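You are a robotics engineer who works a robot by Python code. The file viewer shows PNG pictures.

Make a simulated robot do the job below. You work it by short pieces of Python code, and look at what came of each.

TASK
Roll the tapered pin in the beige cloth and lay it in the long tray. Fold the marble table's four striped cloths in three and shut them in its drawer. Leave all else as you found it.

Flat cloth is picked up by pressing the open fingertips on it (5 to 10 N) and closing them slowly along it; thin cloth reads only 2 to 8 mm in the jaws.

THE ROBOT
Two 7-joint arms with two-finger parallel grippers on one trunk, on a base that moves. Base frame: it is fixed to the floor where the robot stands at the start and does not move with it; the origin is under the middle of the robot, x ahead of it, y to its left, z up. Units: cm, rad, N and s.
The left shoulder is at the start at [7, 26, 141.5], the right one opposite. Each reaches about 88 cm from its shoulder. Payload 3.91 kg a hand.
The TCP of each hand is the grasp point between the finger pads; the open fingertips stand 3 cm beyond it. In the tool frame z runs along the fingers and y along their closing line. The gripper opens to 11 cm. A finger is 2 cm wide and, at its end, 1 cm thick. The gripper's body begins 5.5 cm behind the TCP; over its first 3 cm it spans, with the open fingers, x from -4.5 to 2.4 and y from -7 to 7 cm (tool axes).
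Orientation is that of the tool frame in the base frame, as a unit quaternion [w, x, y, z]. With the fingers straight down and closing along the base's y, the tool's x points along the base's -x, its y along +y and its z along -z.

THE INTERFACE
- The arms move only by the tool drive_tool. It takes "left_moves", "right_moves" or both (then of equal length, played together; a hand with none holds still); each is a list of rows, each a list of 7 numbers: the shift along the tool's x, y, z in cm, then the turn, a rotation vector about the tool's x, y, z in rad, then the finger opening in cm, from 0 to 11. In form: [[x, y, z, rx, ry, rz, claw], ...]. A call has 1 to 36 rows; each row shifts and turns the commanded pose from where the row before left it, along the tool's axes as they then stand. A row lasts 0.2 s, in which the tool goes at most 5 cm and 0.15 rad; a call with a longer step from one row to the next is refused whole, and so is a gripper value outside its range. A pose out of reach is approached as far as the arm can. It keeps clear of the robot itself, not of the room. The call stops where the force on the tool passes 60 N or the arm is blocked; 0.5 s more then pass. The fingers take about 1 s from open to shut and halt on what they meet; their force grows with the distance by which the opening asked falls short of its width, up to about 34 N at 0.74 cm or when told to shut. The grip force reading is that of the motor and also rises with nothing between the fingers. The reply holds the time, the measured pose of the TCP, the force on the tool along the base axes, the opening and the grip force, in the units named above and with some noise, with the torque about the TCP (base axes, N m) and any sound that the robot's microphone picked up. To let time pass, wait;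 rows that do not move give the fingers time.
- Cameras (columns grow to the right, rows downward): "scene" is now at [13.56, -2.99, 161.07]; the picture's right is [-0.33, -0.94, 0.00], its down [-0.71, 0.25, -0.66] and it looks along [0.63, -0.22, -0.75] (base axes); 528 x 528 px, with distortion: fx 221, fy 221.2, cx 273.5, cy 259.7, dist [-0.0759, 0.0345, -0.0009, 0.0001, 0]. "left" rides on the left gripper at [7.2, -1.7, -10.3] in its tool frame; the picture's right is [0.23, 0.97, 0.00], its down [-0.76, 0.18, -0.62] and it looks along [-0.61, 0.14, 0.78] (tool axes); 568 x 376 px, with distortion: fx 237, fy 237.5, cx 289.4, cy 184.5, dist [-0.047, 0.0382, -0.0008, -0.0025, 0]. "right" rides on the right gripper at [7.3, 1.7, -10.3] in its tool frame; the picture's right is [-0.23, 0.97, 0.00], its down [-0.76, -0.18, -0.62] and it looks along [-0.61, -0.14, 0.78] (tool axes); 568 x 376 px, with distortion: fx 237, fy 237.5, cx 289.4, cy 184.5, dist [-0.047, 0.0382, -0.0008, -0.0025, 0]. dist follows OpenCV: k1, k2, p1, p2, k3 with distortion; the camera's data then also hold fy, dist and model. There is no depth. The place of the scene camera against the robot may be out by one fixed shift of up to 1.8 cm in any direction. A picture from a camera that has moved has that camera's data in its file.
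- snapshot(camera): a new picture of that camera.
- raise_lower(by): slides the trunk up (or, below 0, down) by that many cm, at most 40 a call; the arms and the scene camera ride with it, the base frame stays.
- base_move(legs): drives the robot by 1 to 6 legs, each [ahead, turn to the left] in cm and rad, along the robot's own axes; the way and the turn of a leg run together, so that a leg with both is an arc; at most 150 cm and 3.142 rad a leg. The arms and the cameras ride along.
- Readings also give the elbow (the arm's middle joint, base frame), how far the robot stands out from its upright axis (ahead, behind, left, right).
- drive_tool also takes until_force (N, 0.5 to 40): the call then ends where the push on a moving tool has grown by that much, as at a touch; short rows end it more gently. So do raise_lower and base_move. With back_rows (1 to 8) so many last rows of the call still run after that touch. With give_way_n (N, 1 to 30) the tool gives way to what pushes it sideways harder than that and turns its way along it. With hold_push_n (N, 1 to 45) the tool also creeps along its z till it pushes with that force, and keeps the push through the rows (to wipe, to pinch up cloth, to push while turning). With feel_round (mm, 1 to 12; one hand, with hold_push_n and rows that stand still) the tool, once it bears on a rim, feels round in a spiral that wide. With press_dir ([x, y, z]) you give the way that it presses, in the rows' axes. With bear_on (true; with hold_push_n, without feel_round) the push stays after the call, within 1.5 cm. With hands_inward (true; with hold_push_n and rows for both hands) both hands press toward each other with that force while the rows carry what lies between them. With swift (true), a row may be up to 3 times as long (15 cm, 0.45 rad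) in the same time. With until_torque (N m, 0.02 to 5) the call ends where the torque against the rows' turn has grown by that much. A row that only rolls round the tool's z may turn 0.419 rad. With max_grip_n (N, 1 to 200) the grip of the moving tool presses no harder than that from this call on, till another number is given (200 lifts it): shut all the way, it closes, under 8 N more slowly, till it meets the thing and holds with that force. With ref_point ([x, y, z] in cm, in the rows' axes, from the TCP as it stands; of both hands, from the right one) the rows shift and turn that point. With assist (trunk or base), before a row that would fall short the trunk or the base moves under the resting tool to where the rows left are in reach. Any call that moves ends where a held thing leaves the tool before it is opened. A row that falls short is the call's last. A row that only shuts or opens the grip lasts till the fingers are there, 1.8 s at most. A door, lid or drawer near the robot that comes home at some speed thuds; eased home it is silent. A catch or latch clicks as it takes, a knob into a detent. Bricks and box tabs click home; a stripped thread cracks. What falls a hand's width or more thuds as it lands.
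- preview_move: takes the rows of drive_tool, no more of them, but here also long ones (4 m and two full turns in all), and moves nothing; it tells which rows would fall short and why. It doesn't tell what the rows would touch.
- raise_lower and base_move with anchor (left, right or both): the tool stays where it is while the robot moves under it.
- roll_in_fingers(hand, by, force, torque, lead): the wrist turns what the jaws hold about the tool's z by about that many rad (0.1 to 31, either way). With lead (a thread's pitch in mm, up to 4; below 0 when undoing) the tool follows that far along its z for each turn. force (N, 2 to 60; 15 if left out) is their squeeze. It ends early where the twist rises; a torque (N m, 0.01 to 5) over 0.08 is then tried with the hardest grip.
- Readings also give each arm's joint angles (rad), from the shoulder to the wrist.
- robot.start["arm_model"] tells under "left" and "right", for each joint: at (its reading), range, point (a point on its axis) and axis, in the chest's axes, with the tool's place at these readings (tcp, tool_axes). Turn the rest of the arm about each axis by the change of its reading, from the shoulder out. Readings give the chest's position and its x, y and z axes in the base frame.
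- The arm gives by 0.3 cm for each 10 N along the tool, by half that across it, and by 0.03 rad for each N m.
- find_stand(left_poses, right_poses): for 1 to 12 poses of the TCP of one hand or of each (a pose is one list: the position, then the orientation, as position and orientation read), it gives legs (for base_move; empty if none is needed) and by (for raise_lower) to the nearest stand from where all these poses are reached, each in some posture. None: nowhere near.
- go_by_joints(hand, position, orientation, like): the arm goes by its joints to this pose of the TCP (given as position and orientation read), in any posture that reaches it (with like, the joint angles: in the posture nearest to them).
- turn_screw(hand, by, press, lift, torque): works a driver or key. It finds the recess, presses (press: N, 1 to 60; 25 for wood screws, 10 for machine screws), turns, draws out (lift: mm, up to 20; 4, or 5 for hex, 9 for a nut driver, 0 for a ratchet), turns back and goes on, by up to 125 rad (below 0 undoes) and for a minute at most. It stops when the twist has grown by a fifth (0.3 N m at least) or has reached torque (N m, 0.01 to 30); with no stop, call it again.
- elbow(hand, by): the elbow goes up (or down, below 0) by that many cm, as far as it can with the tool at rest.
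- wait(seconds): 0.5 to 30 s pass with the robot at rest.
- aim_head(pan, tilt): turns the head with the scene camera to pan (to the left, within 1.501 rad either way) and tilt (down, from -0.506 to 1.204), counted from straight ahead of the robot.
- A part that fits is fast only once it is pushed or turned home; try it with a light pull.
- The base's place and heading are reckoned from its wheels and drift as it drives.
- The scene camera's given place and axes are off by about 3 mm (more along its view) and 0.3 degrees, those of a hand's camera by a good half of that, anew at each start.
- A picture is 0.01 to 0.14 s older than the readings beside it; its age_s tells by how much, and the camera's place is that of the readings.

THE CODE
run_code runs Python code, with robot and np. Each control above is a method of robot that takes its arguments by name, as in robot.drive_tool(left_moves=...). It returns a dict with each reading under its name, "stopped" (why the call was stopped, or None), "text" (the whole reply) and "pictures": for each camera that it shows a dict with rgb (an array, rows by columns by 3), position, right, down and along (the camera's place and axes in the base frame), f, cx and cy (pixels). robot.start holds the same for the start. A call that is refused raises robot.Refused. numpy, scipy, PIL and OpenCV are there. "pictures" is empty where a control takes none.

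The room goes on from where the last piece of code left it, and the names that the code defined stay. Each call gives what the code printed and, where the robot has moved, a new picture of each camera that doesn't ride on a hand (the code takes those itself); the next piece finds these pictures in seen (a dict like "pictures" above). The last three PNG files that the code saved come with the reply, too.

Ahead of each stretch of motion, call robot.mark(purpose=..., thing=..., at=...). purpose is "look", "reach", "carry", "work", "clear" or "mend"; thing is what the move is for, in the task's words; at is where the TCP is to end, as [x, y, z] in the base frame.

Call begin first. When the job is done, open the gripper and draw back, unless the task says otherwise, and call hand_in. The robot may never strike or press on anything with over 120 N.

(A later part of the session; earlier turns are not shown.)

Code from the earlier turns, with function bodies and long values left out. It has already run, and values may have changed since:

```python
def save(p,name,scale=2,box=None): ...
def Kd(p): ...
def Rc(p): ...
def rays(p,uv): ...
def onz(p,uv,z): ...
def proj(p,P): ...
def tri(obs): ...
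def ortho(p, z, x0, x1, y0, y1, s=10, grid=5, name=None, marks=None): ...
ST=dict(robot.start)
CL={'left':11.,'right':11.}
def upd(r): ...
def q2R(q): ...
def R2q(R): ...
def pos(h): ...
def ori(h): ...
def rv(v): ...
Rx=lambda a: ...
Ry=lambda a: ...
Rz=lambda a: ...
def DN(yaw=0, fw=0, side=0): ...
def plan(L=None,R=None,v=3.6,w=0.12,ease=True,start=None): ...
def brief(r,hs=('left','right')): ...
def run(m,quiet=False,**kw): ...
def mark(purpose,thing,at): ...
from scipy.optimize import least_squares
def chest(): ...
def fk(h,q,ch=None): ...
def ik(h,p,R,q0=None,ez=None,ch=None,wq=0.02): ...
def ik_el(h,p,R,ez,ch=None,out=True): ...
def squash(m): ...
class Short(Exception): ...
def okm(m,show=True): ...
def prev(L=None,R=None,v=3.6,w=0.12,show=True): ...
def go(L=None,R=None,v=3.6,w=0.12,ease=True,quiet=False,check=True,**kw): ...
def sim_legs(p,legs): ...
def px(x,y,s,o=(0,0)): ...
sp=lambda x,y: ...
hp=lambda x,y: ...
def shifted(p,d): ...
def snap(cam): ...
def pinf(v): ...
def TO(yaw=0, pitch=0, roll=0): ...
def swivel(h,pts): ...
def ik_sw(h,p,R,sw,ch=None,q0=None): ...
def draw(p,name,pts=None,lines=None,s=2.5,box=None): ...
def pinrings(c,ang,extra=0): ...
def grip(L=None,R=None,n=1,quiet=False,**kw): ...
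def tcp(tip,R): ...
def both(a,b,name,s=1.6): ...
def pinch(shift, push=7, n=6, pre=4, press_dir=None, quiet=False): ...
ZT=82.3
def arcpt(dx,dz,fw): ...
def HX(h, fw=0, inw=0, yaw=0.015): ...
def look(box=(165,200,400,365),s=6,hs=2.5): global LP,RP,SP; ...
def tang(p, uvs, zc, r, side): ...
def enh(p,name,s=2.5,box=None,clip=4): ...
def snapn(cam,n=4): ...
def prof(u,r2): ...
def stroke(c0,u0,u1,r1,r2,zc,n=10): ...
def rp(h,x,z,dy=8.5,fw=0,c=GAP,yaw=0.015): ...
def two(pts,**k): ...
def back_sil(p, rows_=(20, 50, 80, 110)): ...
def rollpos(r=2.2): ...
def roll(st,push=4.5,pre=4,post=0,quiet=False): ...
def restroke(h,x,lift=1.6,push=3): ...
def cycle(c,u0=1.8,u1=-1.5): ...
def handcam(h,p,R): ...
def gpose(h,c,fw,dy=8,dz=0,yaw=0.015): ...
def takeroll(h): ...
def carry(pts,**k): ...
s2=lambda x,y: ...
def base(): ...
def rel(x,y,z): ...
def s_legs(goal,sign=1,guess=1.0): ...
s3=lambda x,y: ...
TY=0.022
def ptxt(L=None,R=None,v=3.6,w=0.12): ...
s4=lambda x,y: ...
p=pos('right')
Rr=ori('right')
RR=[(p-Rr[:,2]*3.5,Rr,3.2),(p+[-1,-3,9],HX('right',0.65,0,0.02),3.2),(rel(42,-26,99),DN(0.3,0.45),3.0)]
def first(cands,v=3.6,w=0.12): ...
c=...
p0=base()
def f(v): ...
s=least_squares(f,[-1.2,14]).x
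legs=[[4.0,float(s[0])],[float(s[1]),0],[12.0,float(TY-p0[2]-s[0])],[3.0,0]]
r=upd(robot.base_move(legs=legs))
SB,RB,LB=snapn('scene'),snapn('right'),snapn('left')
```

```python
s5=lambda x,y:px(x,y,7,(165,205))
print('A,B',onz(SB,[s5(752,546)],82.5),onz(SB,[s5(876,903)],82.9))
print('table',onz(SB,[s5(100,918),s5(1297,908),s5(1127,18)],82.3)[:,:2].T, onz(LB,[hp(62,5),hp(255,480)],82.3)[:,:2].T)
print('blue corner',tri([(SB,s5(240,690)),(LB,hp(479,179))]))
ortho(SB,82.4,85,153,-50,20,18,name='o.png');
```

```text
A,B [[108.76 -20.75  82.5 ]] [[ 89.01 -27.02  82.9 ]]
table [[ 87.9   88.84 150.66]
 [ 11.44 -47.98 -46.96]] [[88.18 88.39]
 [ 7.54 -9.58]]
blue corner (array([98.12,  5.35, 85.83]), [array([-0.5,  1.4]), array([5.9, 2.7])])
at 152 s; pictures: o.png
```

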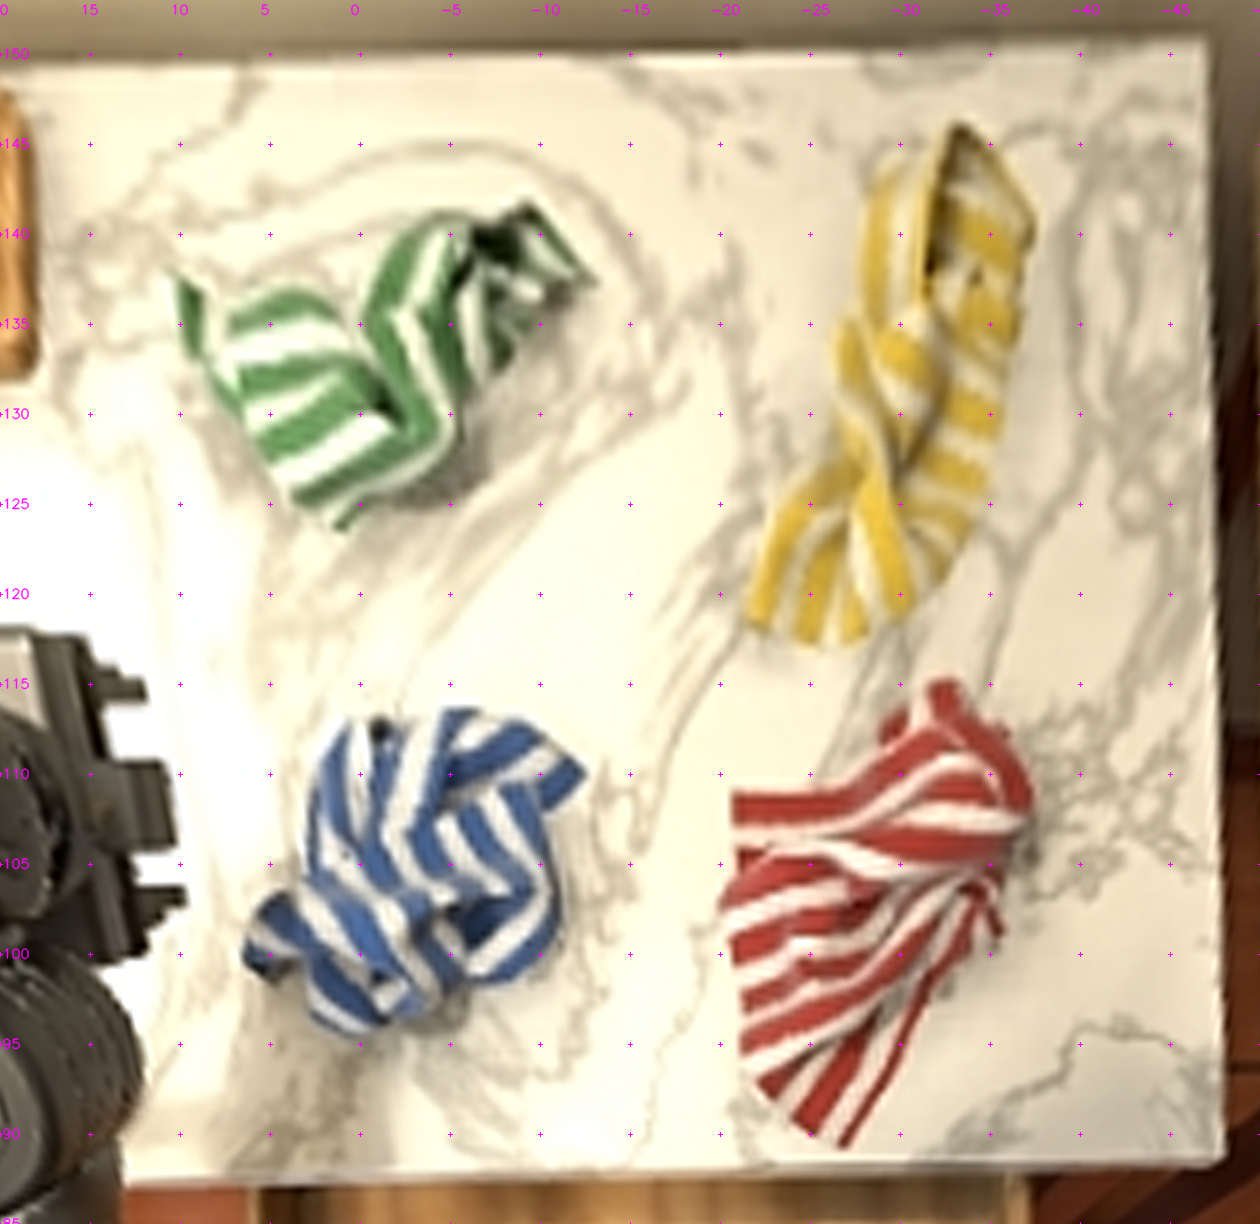

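```python
SH=np.array([0.85,0.6,0.0])
def W(tip,R,c=None): return (tcp(tip,R),R,c)
tA=np.array([106.5,-21.4,ZT]);tB=np.array([91.3,-25.5,ZT]);yA=-np.pi/2+0.03;yB=-0.65
cands=[]
for fw in (0.15,0.25,0.35):
    cands.append(dict(L=[W(tA+[-2,10,12],DN(yA,0.45),4),W(tA+[0,0,6],DN(yA,fw),3.0),W(tA,DN(yA,0.03),3)],
                      R=[W(tB+[3,-10,10],DN(-0.3,0.45),3),W(tB+[0,0,5],DN(yB,fw),3.0),W(tB,DN(yB,0.03),3)]))
    print(ptxt(**cands[-1]))
```

```text
12 every row is in reach
12 every row is in reach
13 every row is in reach
at 152 s; pictures: scene
```

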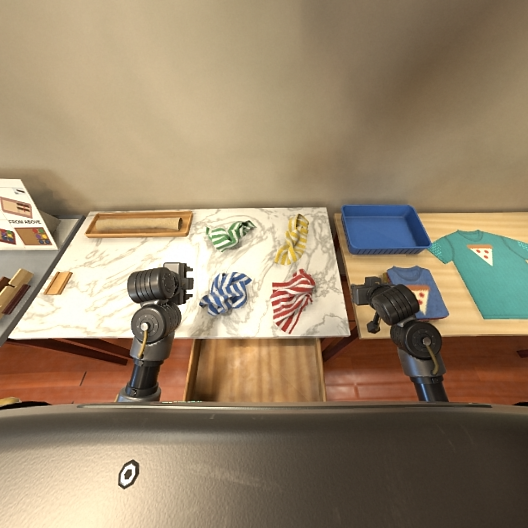

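```python
mark('reach','red striped cloth, two corners',tcp(tA,DN(yA)))
c=cands[0];go(L=c['L'][:2],R=c['R'][:2])
LC,RC=snapn('left'),snapn('right')
def tipbox(tip,R,op,z=None):
    out=[]
    for sg in (-1,1):
        q=[np.array(tip)+R@[a,sg*(op/2+b),0] for a,b in ((-1,0),(1,0),(1,1),(-1,1),(-1,0))]
        if z is not None:
            for x in q: x[2]=z
        out.append(q)
    return out
draw(LC,'l.png',lines=tipbox(tA,DN(yA),3.0),s=4,box=(130,0,480,240));draw(RC,'r.png',lines=tipbox(tB,DN(yB),3.0),s=4,box=(110,0,460,240))
```

```text
t 155.7 stopped=None
 l p=[106.03, -21.37, 91.25] F=[0.1, -0.2, 0.0] open=3.10 g=0.2 elb=[78.2, -3.4, 107.6] j=[0.354, -0.145, -0.684, 1.381, 0.281, -1.634, -1.126]
 r p=[90.92, -25.48, 90.25] F=[0.5, 0.1, 0.1] open=3.16 g=0.1 elb=[69.3, -49.7, 104.1] j=[0.113, 0.106, -0.937, 1.845, 0.206, -1.74, 1.393]
  >> left joints allow a turn about the tool's z of: [4.712, 0.0] | right joints allow a turn about the tool's z of: [1.047, -3.665]
at 156 s; pictures: scene, l.png, r.png
```

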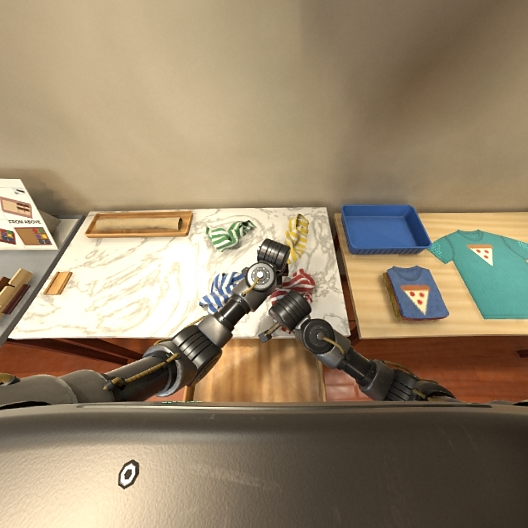

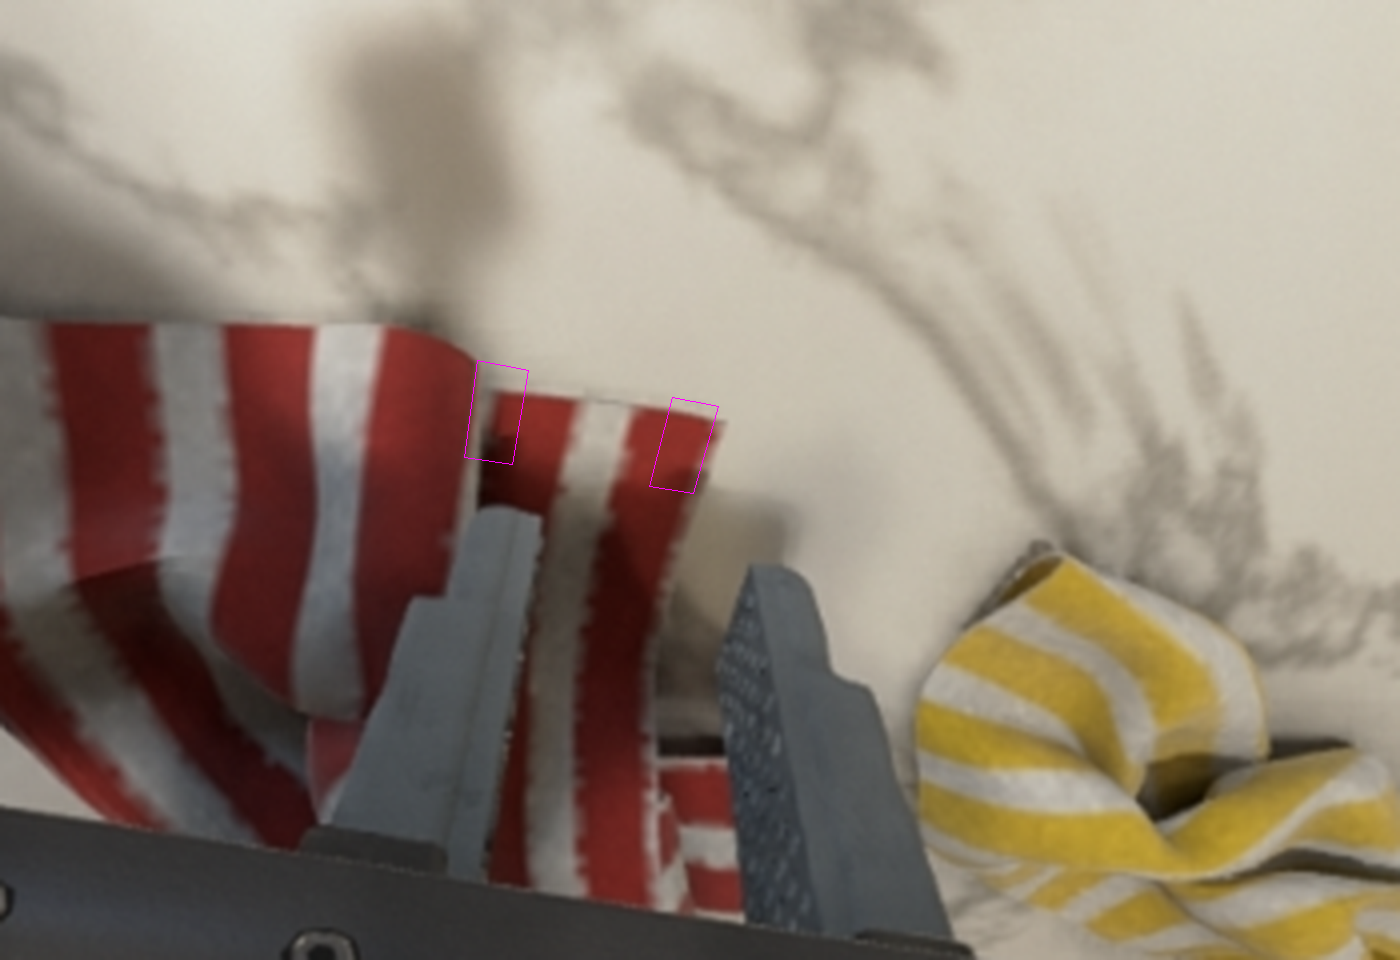

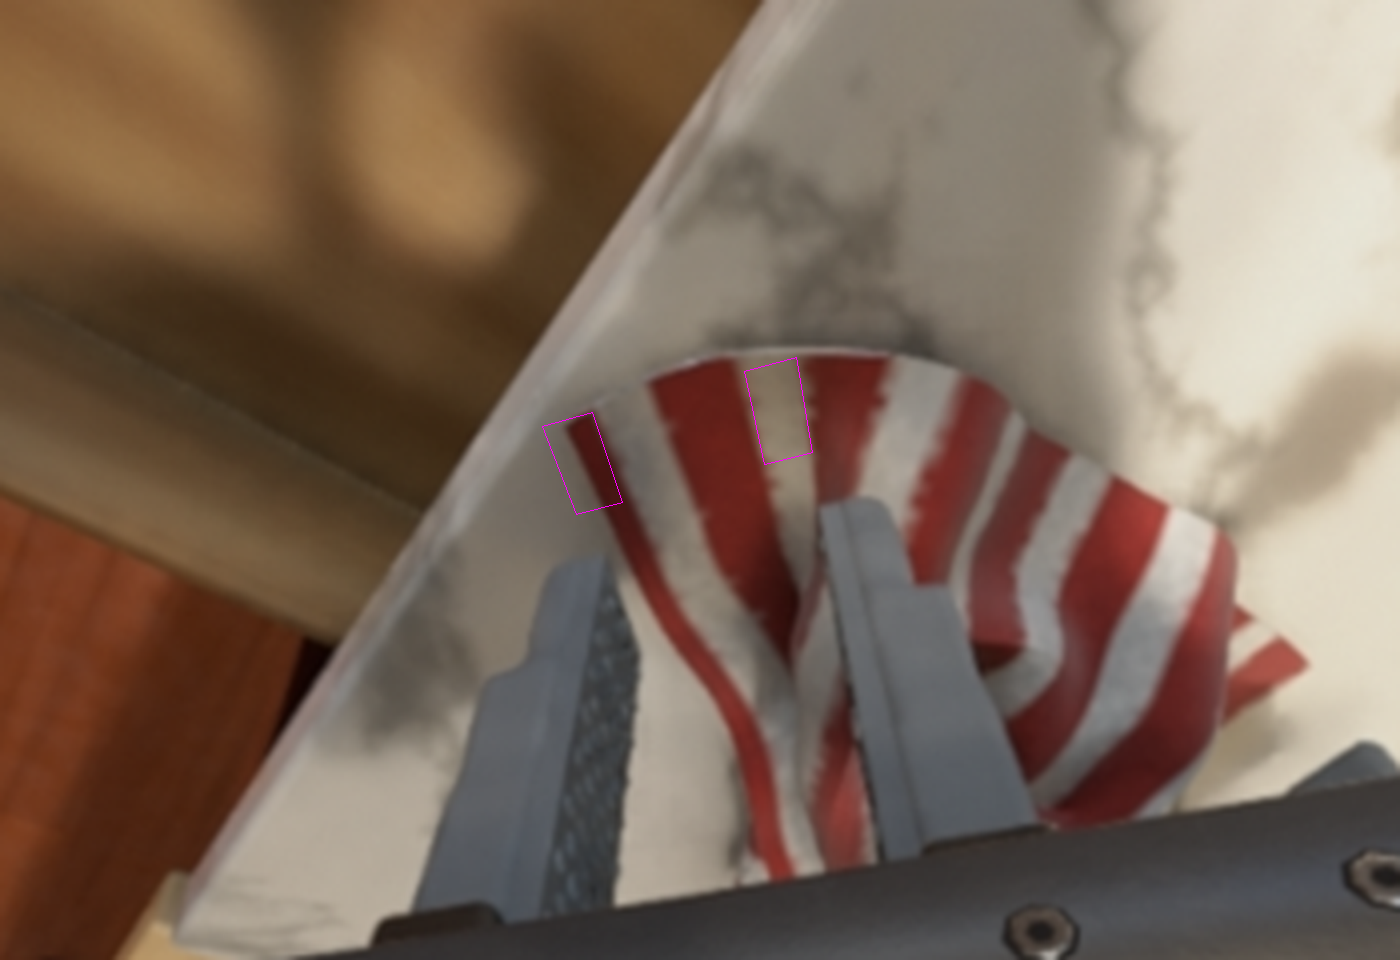

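```python
SB=shifted(SB,np.array([0.2,0.03,0]))
l4=lambda x,y:px(x,y,4,(130,0));r4=lambda x,y:px(x,y,4,(110,0))
print('A',tri([(LC,l4(727,423)),(SB,s5(752,546)),(RC,r4(1309,664))]),onz(LC,[l4(727,423),l4(495,392),l4(690,520)],82.4))
for a,b in (((566,430),(872,902)),((648,381),(840,887)),((738,355),(815,866)),((892,355),(772,828))):
    print(tri([(RC,r4(*a)),(SB,s5(*b))]))
print(onz(RC,[r4(600,520),r4(640,600)],82.6))
```

```text
A (array([109.26, -20.57,  82.03]), [array([-0.5, -1.9]), array([-0.4, -0.2]), array([-1.9,  1.9])]) [[109.23 -20.6   82.4 ]
 [104.41 -20.97  82.4 ]
 [109.11 -22.9   82.4 ]]
(array([ 89.52, -26.86,  81.84]), [array([0.1, 0. ]), array([-0.,  0.])])
(array([ 90.46, -25.33,  81.06]), [array([0.2, 0.1]), array([0., 0.])])
(array([ 91.9 , -24.08,  79.94]), [array([-0.7, -0.2]), array([-0.1, -0.2])])
(array([ 92.92, -21.75,  83.21]), [array([-2. ,  0.7]), array([-0.4, -0.2])])
[[ 90.94 -27.77  82.6 ]
 [ 92.79 -28.88  82.6 ]]
at 156 s; pictures: none, as the robot has not moved
```

```python
tA=np.array([106.85,-21.3,ZT]);tB=np.array([91.2,-24.7,ZT]);yA=-np.pi/2+0.07;yB=-0.6
go(L=[W(tA+[0,0,2.5],DN(yA,0.05),2.6),W(tA+[0,0,0.4],DN(yA,0),2.6)],R=[W(tB+[0,0,2.5],DN(yB,0.05),2.8),W(tB+[0,0,0.4],DN(yB,0),2.8)],v=1.5,quiet=True)
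mark('work','red striped cloth, pinch two corners',tcp(tA,DN(yA)))
pinch({'left':[0,0,0],'right':[0,0,0]},n=5,pre=3)
LC,RC=snapn('left',2),snapn('right',2)
save(LC,'l.png',3.5,(130,0,480,240));save(RC,'r.png',3.5,(110,0,460,240))
```

```text
t 156.8 stopped=stopped in row 1 (left hand): the arm was blocked (arm near the robot's body); the commanded pose is now the measured one
 l p=[106.15, -21.42, 91.22] F=[-0.2, 0.2, 0.0] open=3.10 g=0.0 elb=[78.2, -3.6, 107.6] j=[0.358, -0.148, -0.682, 1.372, 0.279, -1.628, -1.127]
 r p=[90.91, -25.48, 90.23] F=[0.3, 0.2, 0.1] open=2.87 g=0.1 elb=[69.3, -49.7, 104.1] j=[0.112, 0.106, -0.937, 1.845, 0.206, -1.74, 1.393]
  >> left joints allow a turn about the tool's z of: [3.491, -0.175] | right joints allow a turn about the tool's z of: [1.047, -3.665] | stops so far: 1 | stopped in row 1 (left hand): the arm was blocked (arm near the robot's body); the commanded pose is now the measured one
t 159.5 stopped=stopped in row 7 (left hand): the arm was blocked (upper arm on the robot's body); the commanded pose is now the measured one
 l p=[106.54, -20.94, 88.66] F=[-0.1, -0.1, 0.1] open=0.58 g=0.0 elb=[78.1, -3.8, 107.6] j=[0.353, -0.159, -0.654, 1.286, 0.262, -1.55, -1.133]
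 r p=[91.17, -25.45, 88.49] F=[0.5, 0.1, 0.1] open=0.55 g=0.0 elb=[69.0, -49.4, 104.1] j=[0.101, 0.099, -0.925, 1.787, 0.208, -1.682, 1.379]
  >> left joints allow a turn about the tool's z of: [4.538, 0.0] | right joints allow a turn about the tool's z of: [1.047, -3.84] | the left upper arm leant on something, up to 64 N | hardest press of base, trunk or arm so far: 62 N | stops so far: 2 | stopped in row 7 (left hand): the arm was blocked (upper arm on the robot's body); the commanded pose is now the measured one
at 160 s; hardest press of base, trunk or arm so far: 62 N; pictures: scene, l.png, r.png
```

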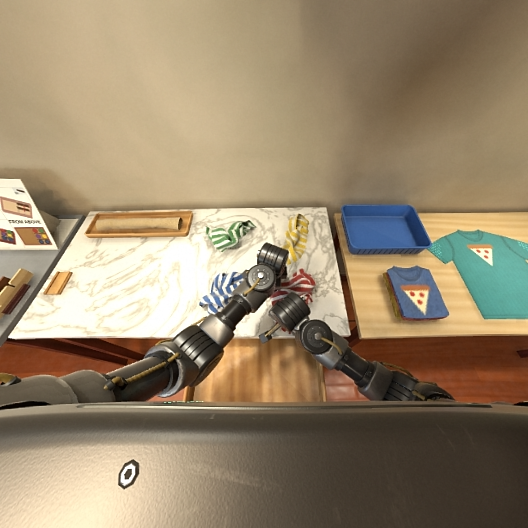

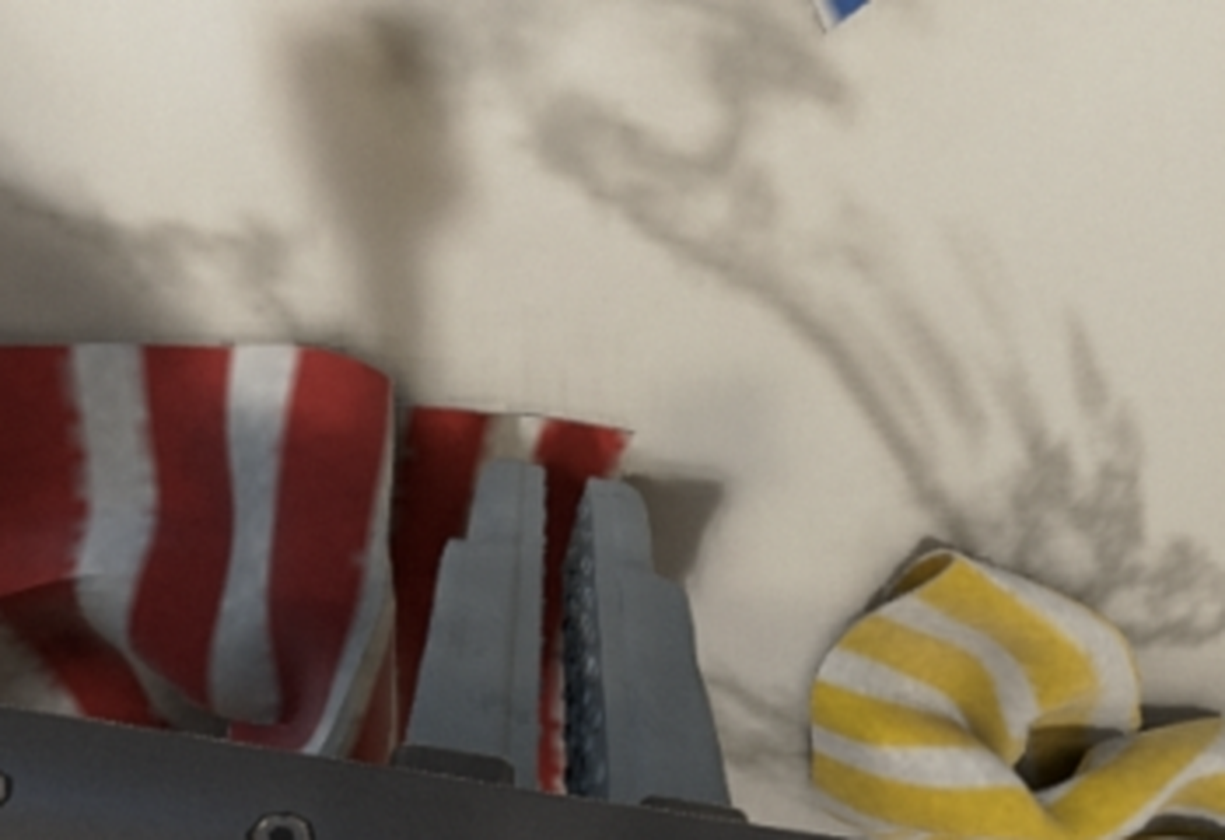

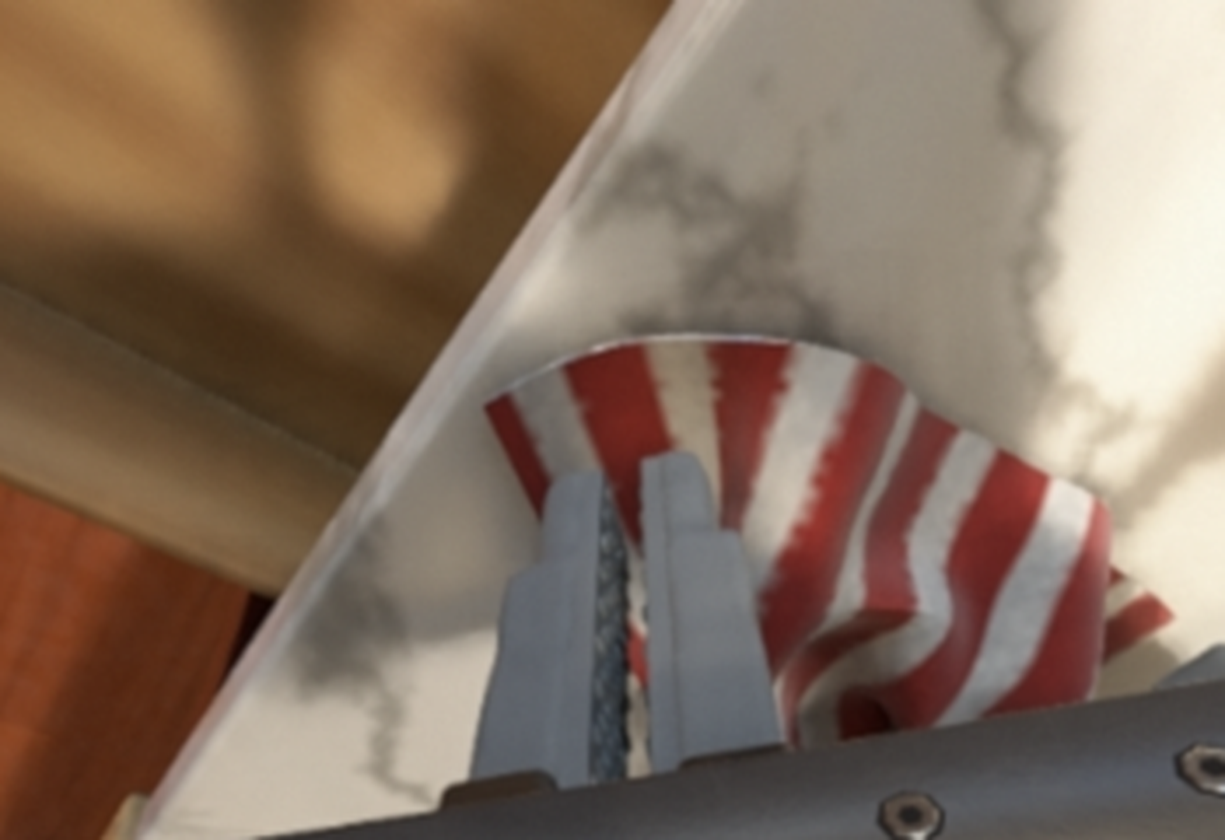

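```python
class Stop(Exception): pass
def elb(h):
    b=base();e=Rz(-b[2])@(np.array(ST[h+'_elbow'])-[b[0],b[1],0]);e[1]*=(1 if h=='left' else -1);return e
def elb_ok(h):
    e=elb(h);return e[1]>=21.5 or e[0]>=30
def run(m,quiet=False,**kw):
    N=len(next(iter(m.values()))); k=int(np.ceil(N/36)); sz=int(np.ceil(N/k));hs=[a[:-6] for a in m]
    if 'hold_push_n' in kw:
        for h in hs:
            if not elb_ok(h): raise Stop('elbow near trunk: %s %s'%(h,elb(h)))
    for i in range(0,N,sz):
        mm={a:b[i:i+sz] for a,b in m.items()}
        r=upd(robot.drive_tool(**mm,**kw))
        for a,b in mm.items(): CL[a[:-6]]=b[-1][6]
        if r['stopped']: break
    bad=(r['stopped'] and 'as much as was asked' not in r['stopped']) or 'out of reach' in r['text'] or 'leant' in r['text']
    if not quiet or r['stopped'] or bad: brief(r,hs)
    for h in hs:
        if not elb_ok(h): print('  ELBOW near trunk',h,elb(h))
    if bad: raise Stop(r['stopped'])
    return r
CL['left']=0.6;CL['right']=0.6
print(elb('left'),elb('right'))
RA_=DN(yA,0.0,0.28)
for p_,R_ in ((tA+[0,3,5],DN(yA,0.05,0.14)),(tA+[0,0,3],RA_),(tA,RA_)):
    q,e,el=ik('left',tcp(p_,R_),R_,wq=0.3);print(q,e,Rz(-base()[2])@(el-[*base()[:2],0]))
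mark('mend','red striped cloth, elbow clear of the trunk',tcp(tA+[0,0,3],RA_))
R1_=DN(yA,0.05,0.1)
go(L=[W(tA+[-0.3,3.5,4.5],R1_,2.6),W(tA+[0,2.5,4],RA_,2.6)],v=1.2,w=0.06)
print(elb('left'))
```

```text
[ 22.15  17.93 107.6 ] [ 12.69  27.59 104.1 ]
[ 0.43 -0.14 -0.71  1.25  0.28 -1.72 -1.08] 0.0009098131659120376 [ 24.83  18.5  108.81]
[ 0.55 -0.26 -0.81  0.91  0.29 -1.68 -1.  ] 0.0035262679017173918 [ 27.54  13.79 111.92]
[ 0.55 -0.3  -0.78  0.76  0.27 -1.55 -0.99] 0.006557166517330582 [ 27.61  12.54 112.5 ]
t 161.6 stopped=None
 l p=[106.87, -19.65, 89.24] F=[-0.4, -0.2, 0.0] open=2.58 g=0.0 elb=[83.2, -5.3, 110.8] j=[0.522, -0.19, -0.803, 1.047, 0.267, -1.749, -1.009]
  >> left joints allow a turn about the tool's z of: [4.363, -0.175] | the left upper arm leant on something, up to 16 N | hardest press of base, trunk or arm so far: 62 N | stops so far: 2
  ELBOW near trunk left [ 27.24  16.39 110.8 ]
Traceback (most recent call last):
  File "code64", line 30, in <module>
    go(L=[W(tA+[-0.3,3.5,4.5],R1_,2.6),W(tA+[0,2.5,4],RA_,2.6)],v=1.2,w=0.06)
    ~~^^^^^^^^^^^^^^^^^^^^^^^^^^^^^^^^^^^^^^^^^^^^^^^^^^^^^^^^^^^^^^^^^^^^^^^
  File "code8", line 24, in go
    return run(m,quiet=quiet,**kw)
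  File "code64", line 21, in run
    if bad: raise Stop(r['stopped'])
            ^^^^^^^^^^^^^^^^^^^^^^^^
Stop: None
at 162 s; hardest press of base, trunk or arm so far: 62 N; pictures: scene
```

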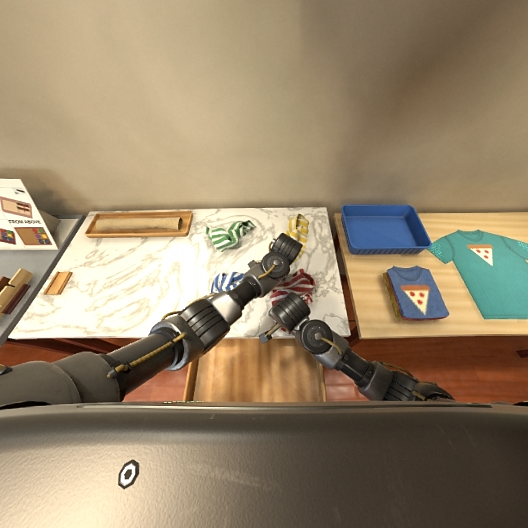

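```python
def relp(h,P):
    b=base();e=Rz(-b[2])@(np.array(P)-[b[0],b[1],0]);e[1]*=(1 if h=='left' else -1);return e
def family(h,p,R,sws=(-0.2,0,0.2,0.4,0.7,1.0,1.3)):
    for sw in sws:
        best=None
        for q0 in ([0.3,0,-0.6,1.3,0.2,-1.5,-1.1],[0.7,0,-1.2,1.2,-1.0,-0.8,0.6],[0.3,0.1,-0.6,1.3,0.8,-1.8,-1.6],[0.7,0,-1.2,1.2,-1.0,-0.8,2.4]):
            q,e,el=ik_sw(h,p,R,sw,q0=q0)
            if best is None or e<best[1]: best=(q,e,el)
            if e<0.02: break
        if best[1]<0.05: print('   sw',sw,best[0],relp(h,best[2]))
for side in (0,-0.2,-0.4,-0.6):
    R_=DN(yA,0,side);print('side',side);family('left',tcp(tA,R_),R_)
print('now',swivel('left',fk('left',ST['left_joint angles'])[2]))
```

```text
side 0
   sw -0.2 [ 0.45 -0.39 -0.4   0.88  0.87 -1.38 -1.83] [ 24.56  10.15 111.69]
   sw 0 [ 0.41 -0.23 -0.48  1.04 -0.01 -1.51 -0.97] [ 24.25  15.73 109.22]
   sw 0.2 [ 0.57 -0.16 -0.52  0.87 -0.89 -1.37 -0.1 ] [ 29.49  18.22 111.86]
   sw 0.4 [ 0.68 -0.13 -0.69  0.77 -1.07 -1.2   0.17] [ 32.22  18.71 114.  ]
   sw 0.7 [ 0.79 -0.12 -0.97  0.7  -1.17 -0.95  0.42] [ 34.85  18.71 116.66]
   sw 1.0 [ 0.89 -0.12 -1.26  0.68 -1.19 -0.69  0.61] [ 36.64  18.32 118.93]
   sw 1.3 [ 0.98 -0.13 -1.55  0.71 -1.16 -0.44  0.8 ] [ 37.99  17.78 121.02]
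side -0.2
   sw -0.2 [ 0.36 -0.24 -0.2   1.11 -0.39 -1.45 -0.85] [ 22.78  16.24 108.33]
   sw 0 [ 0.47 -0.15 -0.29  0.99 -0.88 -1.32 -0.31] [ 26.5   19.16 109.61]
   sw 0.2 [ 0.55 -0.09 -0.45  0.92 -1.05 -1.18 -0.04] [ 29.11  20.86 111.03]
   sw 0.4 [ 0.63 -0.05 -0.63  0.88 -1.12 -1.03  0.15] [ 31.18  22.04 112.46]
   sw 0.7 [ 0.73 -0.   -0.91  0.86 -1.15 -0.79  0.37] [ 33.77  23.22 114.69]
   sw 1.0 [ 0.84  0.03 -1.21  0.88 -1.12 -0.57  0.57] [ 36.02  23.87 117.07]
   sw 1.3 [ 0.95  0.04 -1.51  0.92 -1.04 -0.35  0.77] [ 38.05  23.99 119.68]
side -0.4
   sw -0.2 [ 0.41 -0.18 -0.04  1.   -0.95 -1.26 -0.47] [ 24.82  18.97 108.69]
   sw 0 [ 0.47 -0.1  -0.2   0.95 -1.06 -1.12 -0.25] [ 26.74  21.25 109.4 ]
   sw 0.2 [ 0.52 -0.04 -0.37  0.93 -1.11 -0.98 -0.07] [ 28.44  23.11 110.29]
   sw 0.4 [ 0.58  0.02 -0.56  0.92 -1.13 -0.83  0.08] [ 30.05  24.67 111.35]
   sw 0.7 [ 0.68  0.08 -0.85  0.93 -1.1  -0.61  0.28] [ 32.38  26.54 113.26]
   sw 1.0 [ 0.78  0.13 -1.15  0.97 -1.03 -0.41  0.48] [ 34.68  27.85 115.59]
   sw 1.3 [ 0.9   0.16 -1.46  1.01 -0.91 -0.22  0.68] [ 36.96  28.49 118.3 ]
side -0.6
   sw -0.2 [ 0.44 -0.13  0.06  0.89 -1.11 -1.05 -0.45] [ 25.86  21.02 108.91]
   sw 0 [ 0.47 -0.06 -0.12  0.87 -1.14 -0.91 -0.3 ] [ 27.01  23.03 109.36]
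   sw 0.2 [ 0.51  0.   -0.3   0.87 -1.15 -0.76 -0.16] [ 28.15  24.82 109.99]
   sw 0.4 [ 0.55  0.06 -0.49  0.88 -1.13 -0.61 -0.03] [ 29.32  26.44 110.8 ]
   sw 0.7 [ 0.63  0.13 -0.79  0.91 -1.06 -0.4   0.16] [ 31.19  28.57 112.37]
   sw 1.0 [ 0.73  0.19 -1.1   0.96 -0.95 -0.21  0.35] [ 33.23  30.27 114.41]
   sw 1.3 [ 0.84  0.23 -1.41  1.02 -0.8  -0.04  0.56] [ 35.41  31.33 116.91]
now 0.31338465433168383
at 162 s; hardest press of base, trunk or arm so far: 62 N; pictures: none, as the robot has not moved
```

```python
def jpath(h,q1,n=10,show=True):
    q0=np.array(ST[h+'_joint angles']);out=[]
    for u in np.linspace(0,1,n+1):
        P,O,pts=fk(h,q0+(q1-q0)*u);out.append([*(P+O[:,2]*3),*relp(h,pts[3]),*pts[5]])
    out=np.array(out)
    if show: print(out.round(1))
    return out
RA_=DN(yA,0,-0.35)
hov=tcp(tA+[0,1,6],RA_)
q1,e,el=ik_sw('left',hov,RA_,0.8,q0=[0.7,0,-1.0,1.0,-1.1,-0.7,0.4]);print(q1,e,relp('left',el))
jpath('left',q1);print(pos('right'),fk('right',ST['right_joint angles'])[2][5])
```

```text
[ 0.77  0.14 -0.93  1.15 -1.31 -0.62  0.61] 5.118771409365249e-12 [ 34.66  28.65 115.63]
[[106.9 -18.8  86.4  27.2  16.4 110.8 106.9 -24.9 107.6]
 [110.3 -18.8  86.7  28.1  17.6 111.  107.3 -24.5 107.7]
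 [113.1 -19.3  87.   29.   18.8 111.3 107.6 -23.9 107.8]
 [115.1 -20.1  87.4  29.8  20.  111.7 107.7 -23.2 107.9]
 [116.3 -21.2  87.7  30.6  21.2 112.1 107.7 -22.3 108. ]
 [116.5 -22.2  87.9  31.4  22.5 112.6 107.7 -21.2 108. ]
 [116.  -22.9  88.   32.1  23.7 113.1 107.5 -19.9 108.1]
 [114.6 -23.2  88.   32.8  24.9 113.7 107.4 -18.4 108.2]
 [112.5 -23.   87.9  33.5  26.2 114.3 107.2 -16.7 108.3]
 [109.9 -22.   88.   34.1  27.4 114.9 107.  -14.8 108.6]
 [106.8 -20.3  88.3  34.7  28.7 115.6 106.8 -12.8 109. ]]
[ 91.18 -25.45  88.48] [ 88.34 -25.42 107.25]
at 162 s; hardest press of base, trunk or arm so far: 62 N; pictures: none, as the robot has not moved
```

```python
hov=tcp(tA+[-0.5,1.5,7.5],RA_)
q1,e,el=ik_sw('left',hov,RA_,0.9,q0=q1);print(q1,e,relp('left',el));jpath('left',q1,5)
def gj(h,p,R,q):
    r=upd(robot.go_by_joints(hand=h,position=[float(a) for a in p],orientation=R2q(R),like=[float(a) for a in q]));brief(r,[h]);print(' elbow',elb(h))
    if r['stopped'] or 'leant' in r['text']: raise Stop(r['stopped'])
    return r
assert e<0.05
mark('mend','red striped cloth, elbow clear of the trunk',hov)
gj('left',hov,RA_,q1)
```

```text
[ 0.81  0.19 -1.02  1.25 -1.32 -0.56  0.73] 1.6938857456603085e-11 [ 35.55  30.19 116.84]
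[[106.9 -18.8  86.4  27.2  16.4 110.8 106.9 -24.9 107.6]
 [113.8 -19.5  87.7  29.2  19.1 111.5 107.5 -24.  108.4]
 [117.2 -21.8  89.1  31.1  21.8 112.4 107.6 -22.4 108.9]
 [116.6 -23.8  89.7  32.8  24.6 113.7 107.3 -19.9 109.3]
 [112.6 -23.5  89.7  34.3  27.4 115.1 106.8 -16.5 109.7]
 [106.3 -19.8  89.8  35.6  30.2 116.8 106.3 -12.3 110.5]]
t 164.5 stopped=None
 l p=[106.3, -18.75, 92.54] F=[0.5, 0.3, -0.2] open=2.58 g=0.1 elb=[91.3, 8.6, 116.8] j=[0.808, 0.19, -1.018, 1.25, -1.316, -0.562, 0.731]
  >> hardest press of base, trunk or arm so far: 62 N | stops so far: 2
 elbow [ 35.45  30.23 116.8 ]
at 164 s; hardest press of base, trunk or arm so far: 62 N; pictures: scene
```

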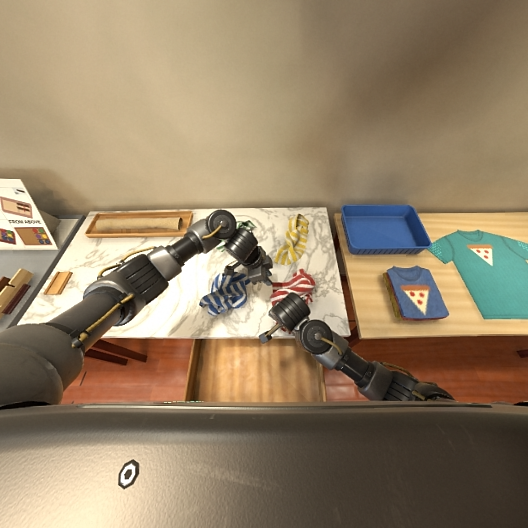

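```python
RA_=DN(yA,0,-0.28);tA=np.array([106.85,-22.0,ZT+0.28]);RB_=DN(yB,0)
mark('reach','red striped cloth, two corners',tcp(tA,RA_))
go(L=[W(tA+[0,0.4,2.8],RA_,2.6),W(tA+[0,0.1,0.4],RA_,2.6)],R=[W(tB+[0,0,2.8],DN(yB,0.05),2.8),W(tB+[0,0,0.4],RB_,2.8)],v=1.5)
print(elb('left'),elb('right'))
mark('work','red striped cloth, pinch two corners',tcp(tA,RA_))
pinch({'left':[0,0,0],'right':[0,0,0]},n=5,pre=3)
LC,RC=snapn('left',2),snapn('right',2)
save(LC,'l.png',3.5,(130,0,480,240));save(RC,'r.png',3.5,(110,0,460,240))
```

```text
t 166.3 stopped=None
 l p=[106.85, -21.11, 85.91] F=[0.3, 0.1, -0.1] open=2.58 g=0.0 elb=[91.5, 3.6, 116.5] j=[0.817, 0.065, -1.157, 0.934, -1.107, -0.525, 0.545]
 r p=[91.2, -24.7, 85.66] F=[0.4, 0.3, 0.3] open=2.84 g=0.0 elb=[67.7, -45.0, 104.0] j=[0.059, -0.024, -0.752, 1.63, 0.175, -1.691, 1.187]
  >> left joints allow a turn about the tool's z of: [4.538, -3.316] | right joints allow a turn about the tool's z of: [2.618, -2.618] | hardest press of base, trunk or arm so far: 62 N | stops so far: 2
[ 35.61  25.23 116.5 ] [ 11.42  23.18 104.  ]
t 170.3 stopped=None
 l p=[106.91, -21.42, 85.27] F=[1.7, 0.2, 6.1] open=0.00 g=25.1 elb=[91.3, 3.1, 116.4] j=[0.813, 0.051, -1.168, 0.901, -1.077, -0.518, 0.518]
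 r p=[91.14, -24.68, 85.16] F=[0.8, -1.0, 8.2] open=0.00 g=26.3 elb=[67.6, -44.9, 104.0] j=[0.056, -0.028, -0.749, 1.613, 0.175, -1.672, 1.182]
  >> left joints allow a turn about the tool's z of: [4.538, -3.142] | right joints allow a turn about the tool's z of: [2.793, -2.793] | hardest press of base, trunk or arm so far: 62 N | stops so far: 2
at 170 s; hardest press of base, trunk or arm so far: 62 N; pictures: scene, l.png, r.png
```

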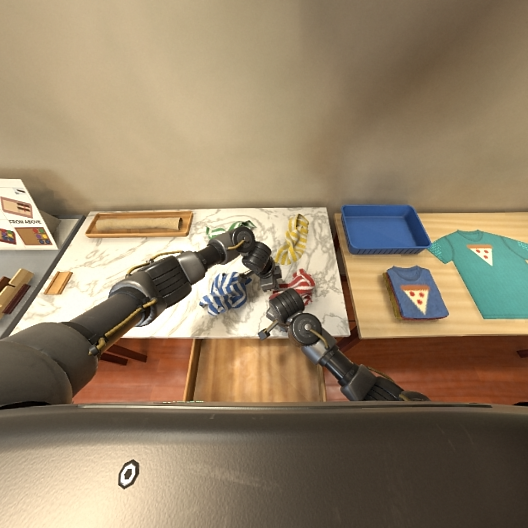

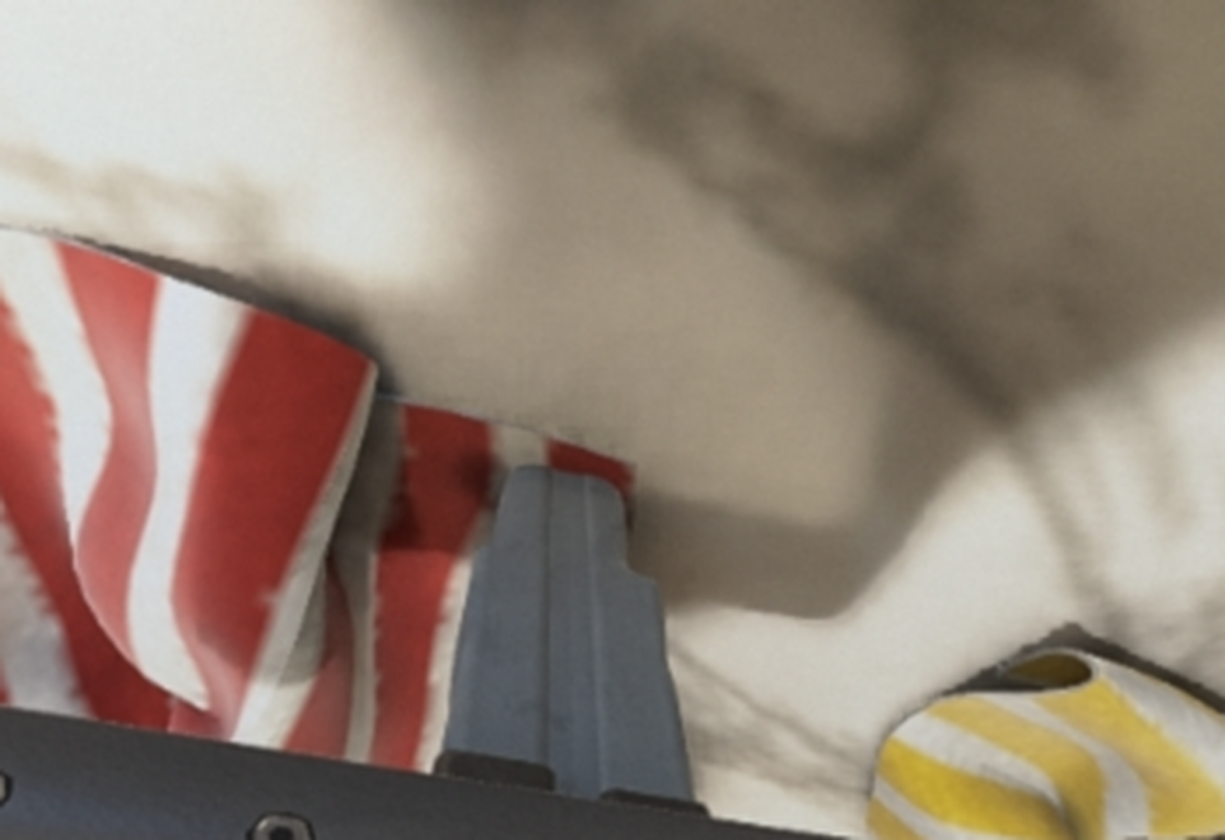

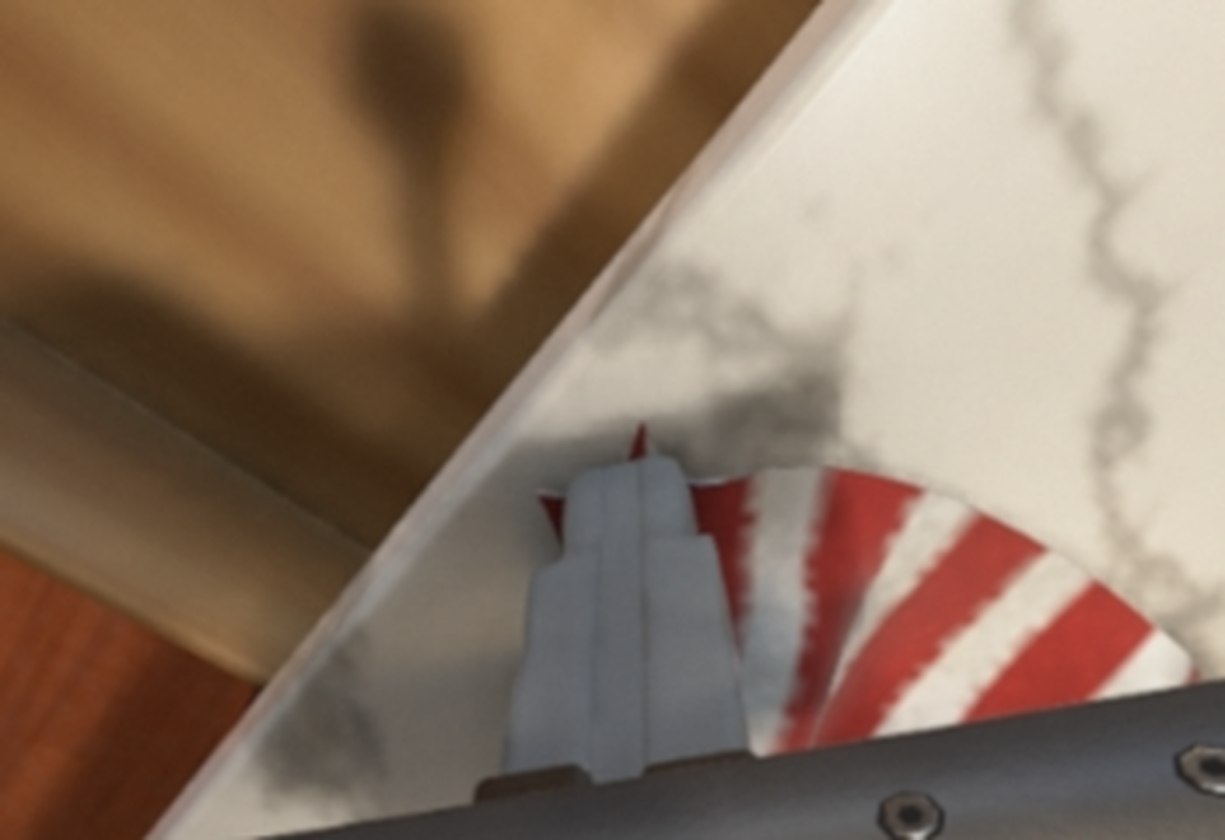

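```python
RA_=DN(yA,0,-0.15)
mark('mend','red striped cloth, pinch two corners',tcp(tA,RA_))
go(L=[(pos('left')+[0,0.2,1.0],ori('left'),0),W(tA+[-0.3,0.6,2.3],RA_,3.6)],R=[(pos('right')+[0,0,1],ori('right'),0),(pos('right')+[0.3,0,2.5],ori('right'),0)],v=1.0)
LC,RC=snapn('left',2),snapn('right',2)
save(LC,'l.png',3.5,(130,0,480,240));save(RC,'r.png',3.5,(110,0,460,240))
```

```text
t 171.7 stopped=None
 l p=[106.52, -20.9, 87.52] F=[0.6, 0.1, -0.3] open=3.57 g=0.1 elb=[92.4, 1.8, 117.8] j=[0.86, 0.016, -1.176, 0.932, -1.234, -0.642, 0.672]
 r p=[91.48, -24.69, 87.4] F=[0.5, 0.1, 0.1] open=0.00 g=26.4 elb=[68.1, -45.0, 104.1] j=[0.07, -0.024, -0.752, 1.677, 0.178, -1.745, 1.185]
  >> left joints allow a turn about the tool's z of: [4.538, -3.142] | right joints allow a turn about the tool's z of: [2.443, -1.745] | hardest press of base, trunk or arm so far: 62 N | stops so far: 2
at 172 s; hardest press of base, trunk or arm so far: 62 N; pictures: scene, l.png, r.png
```

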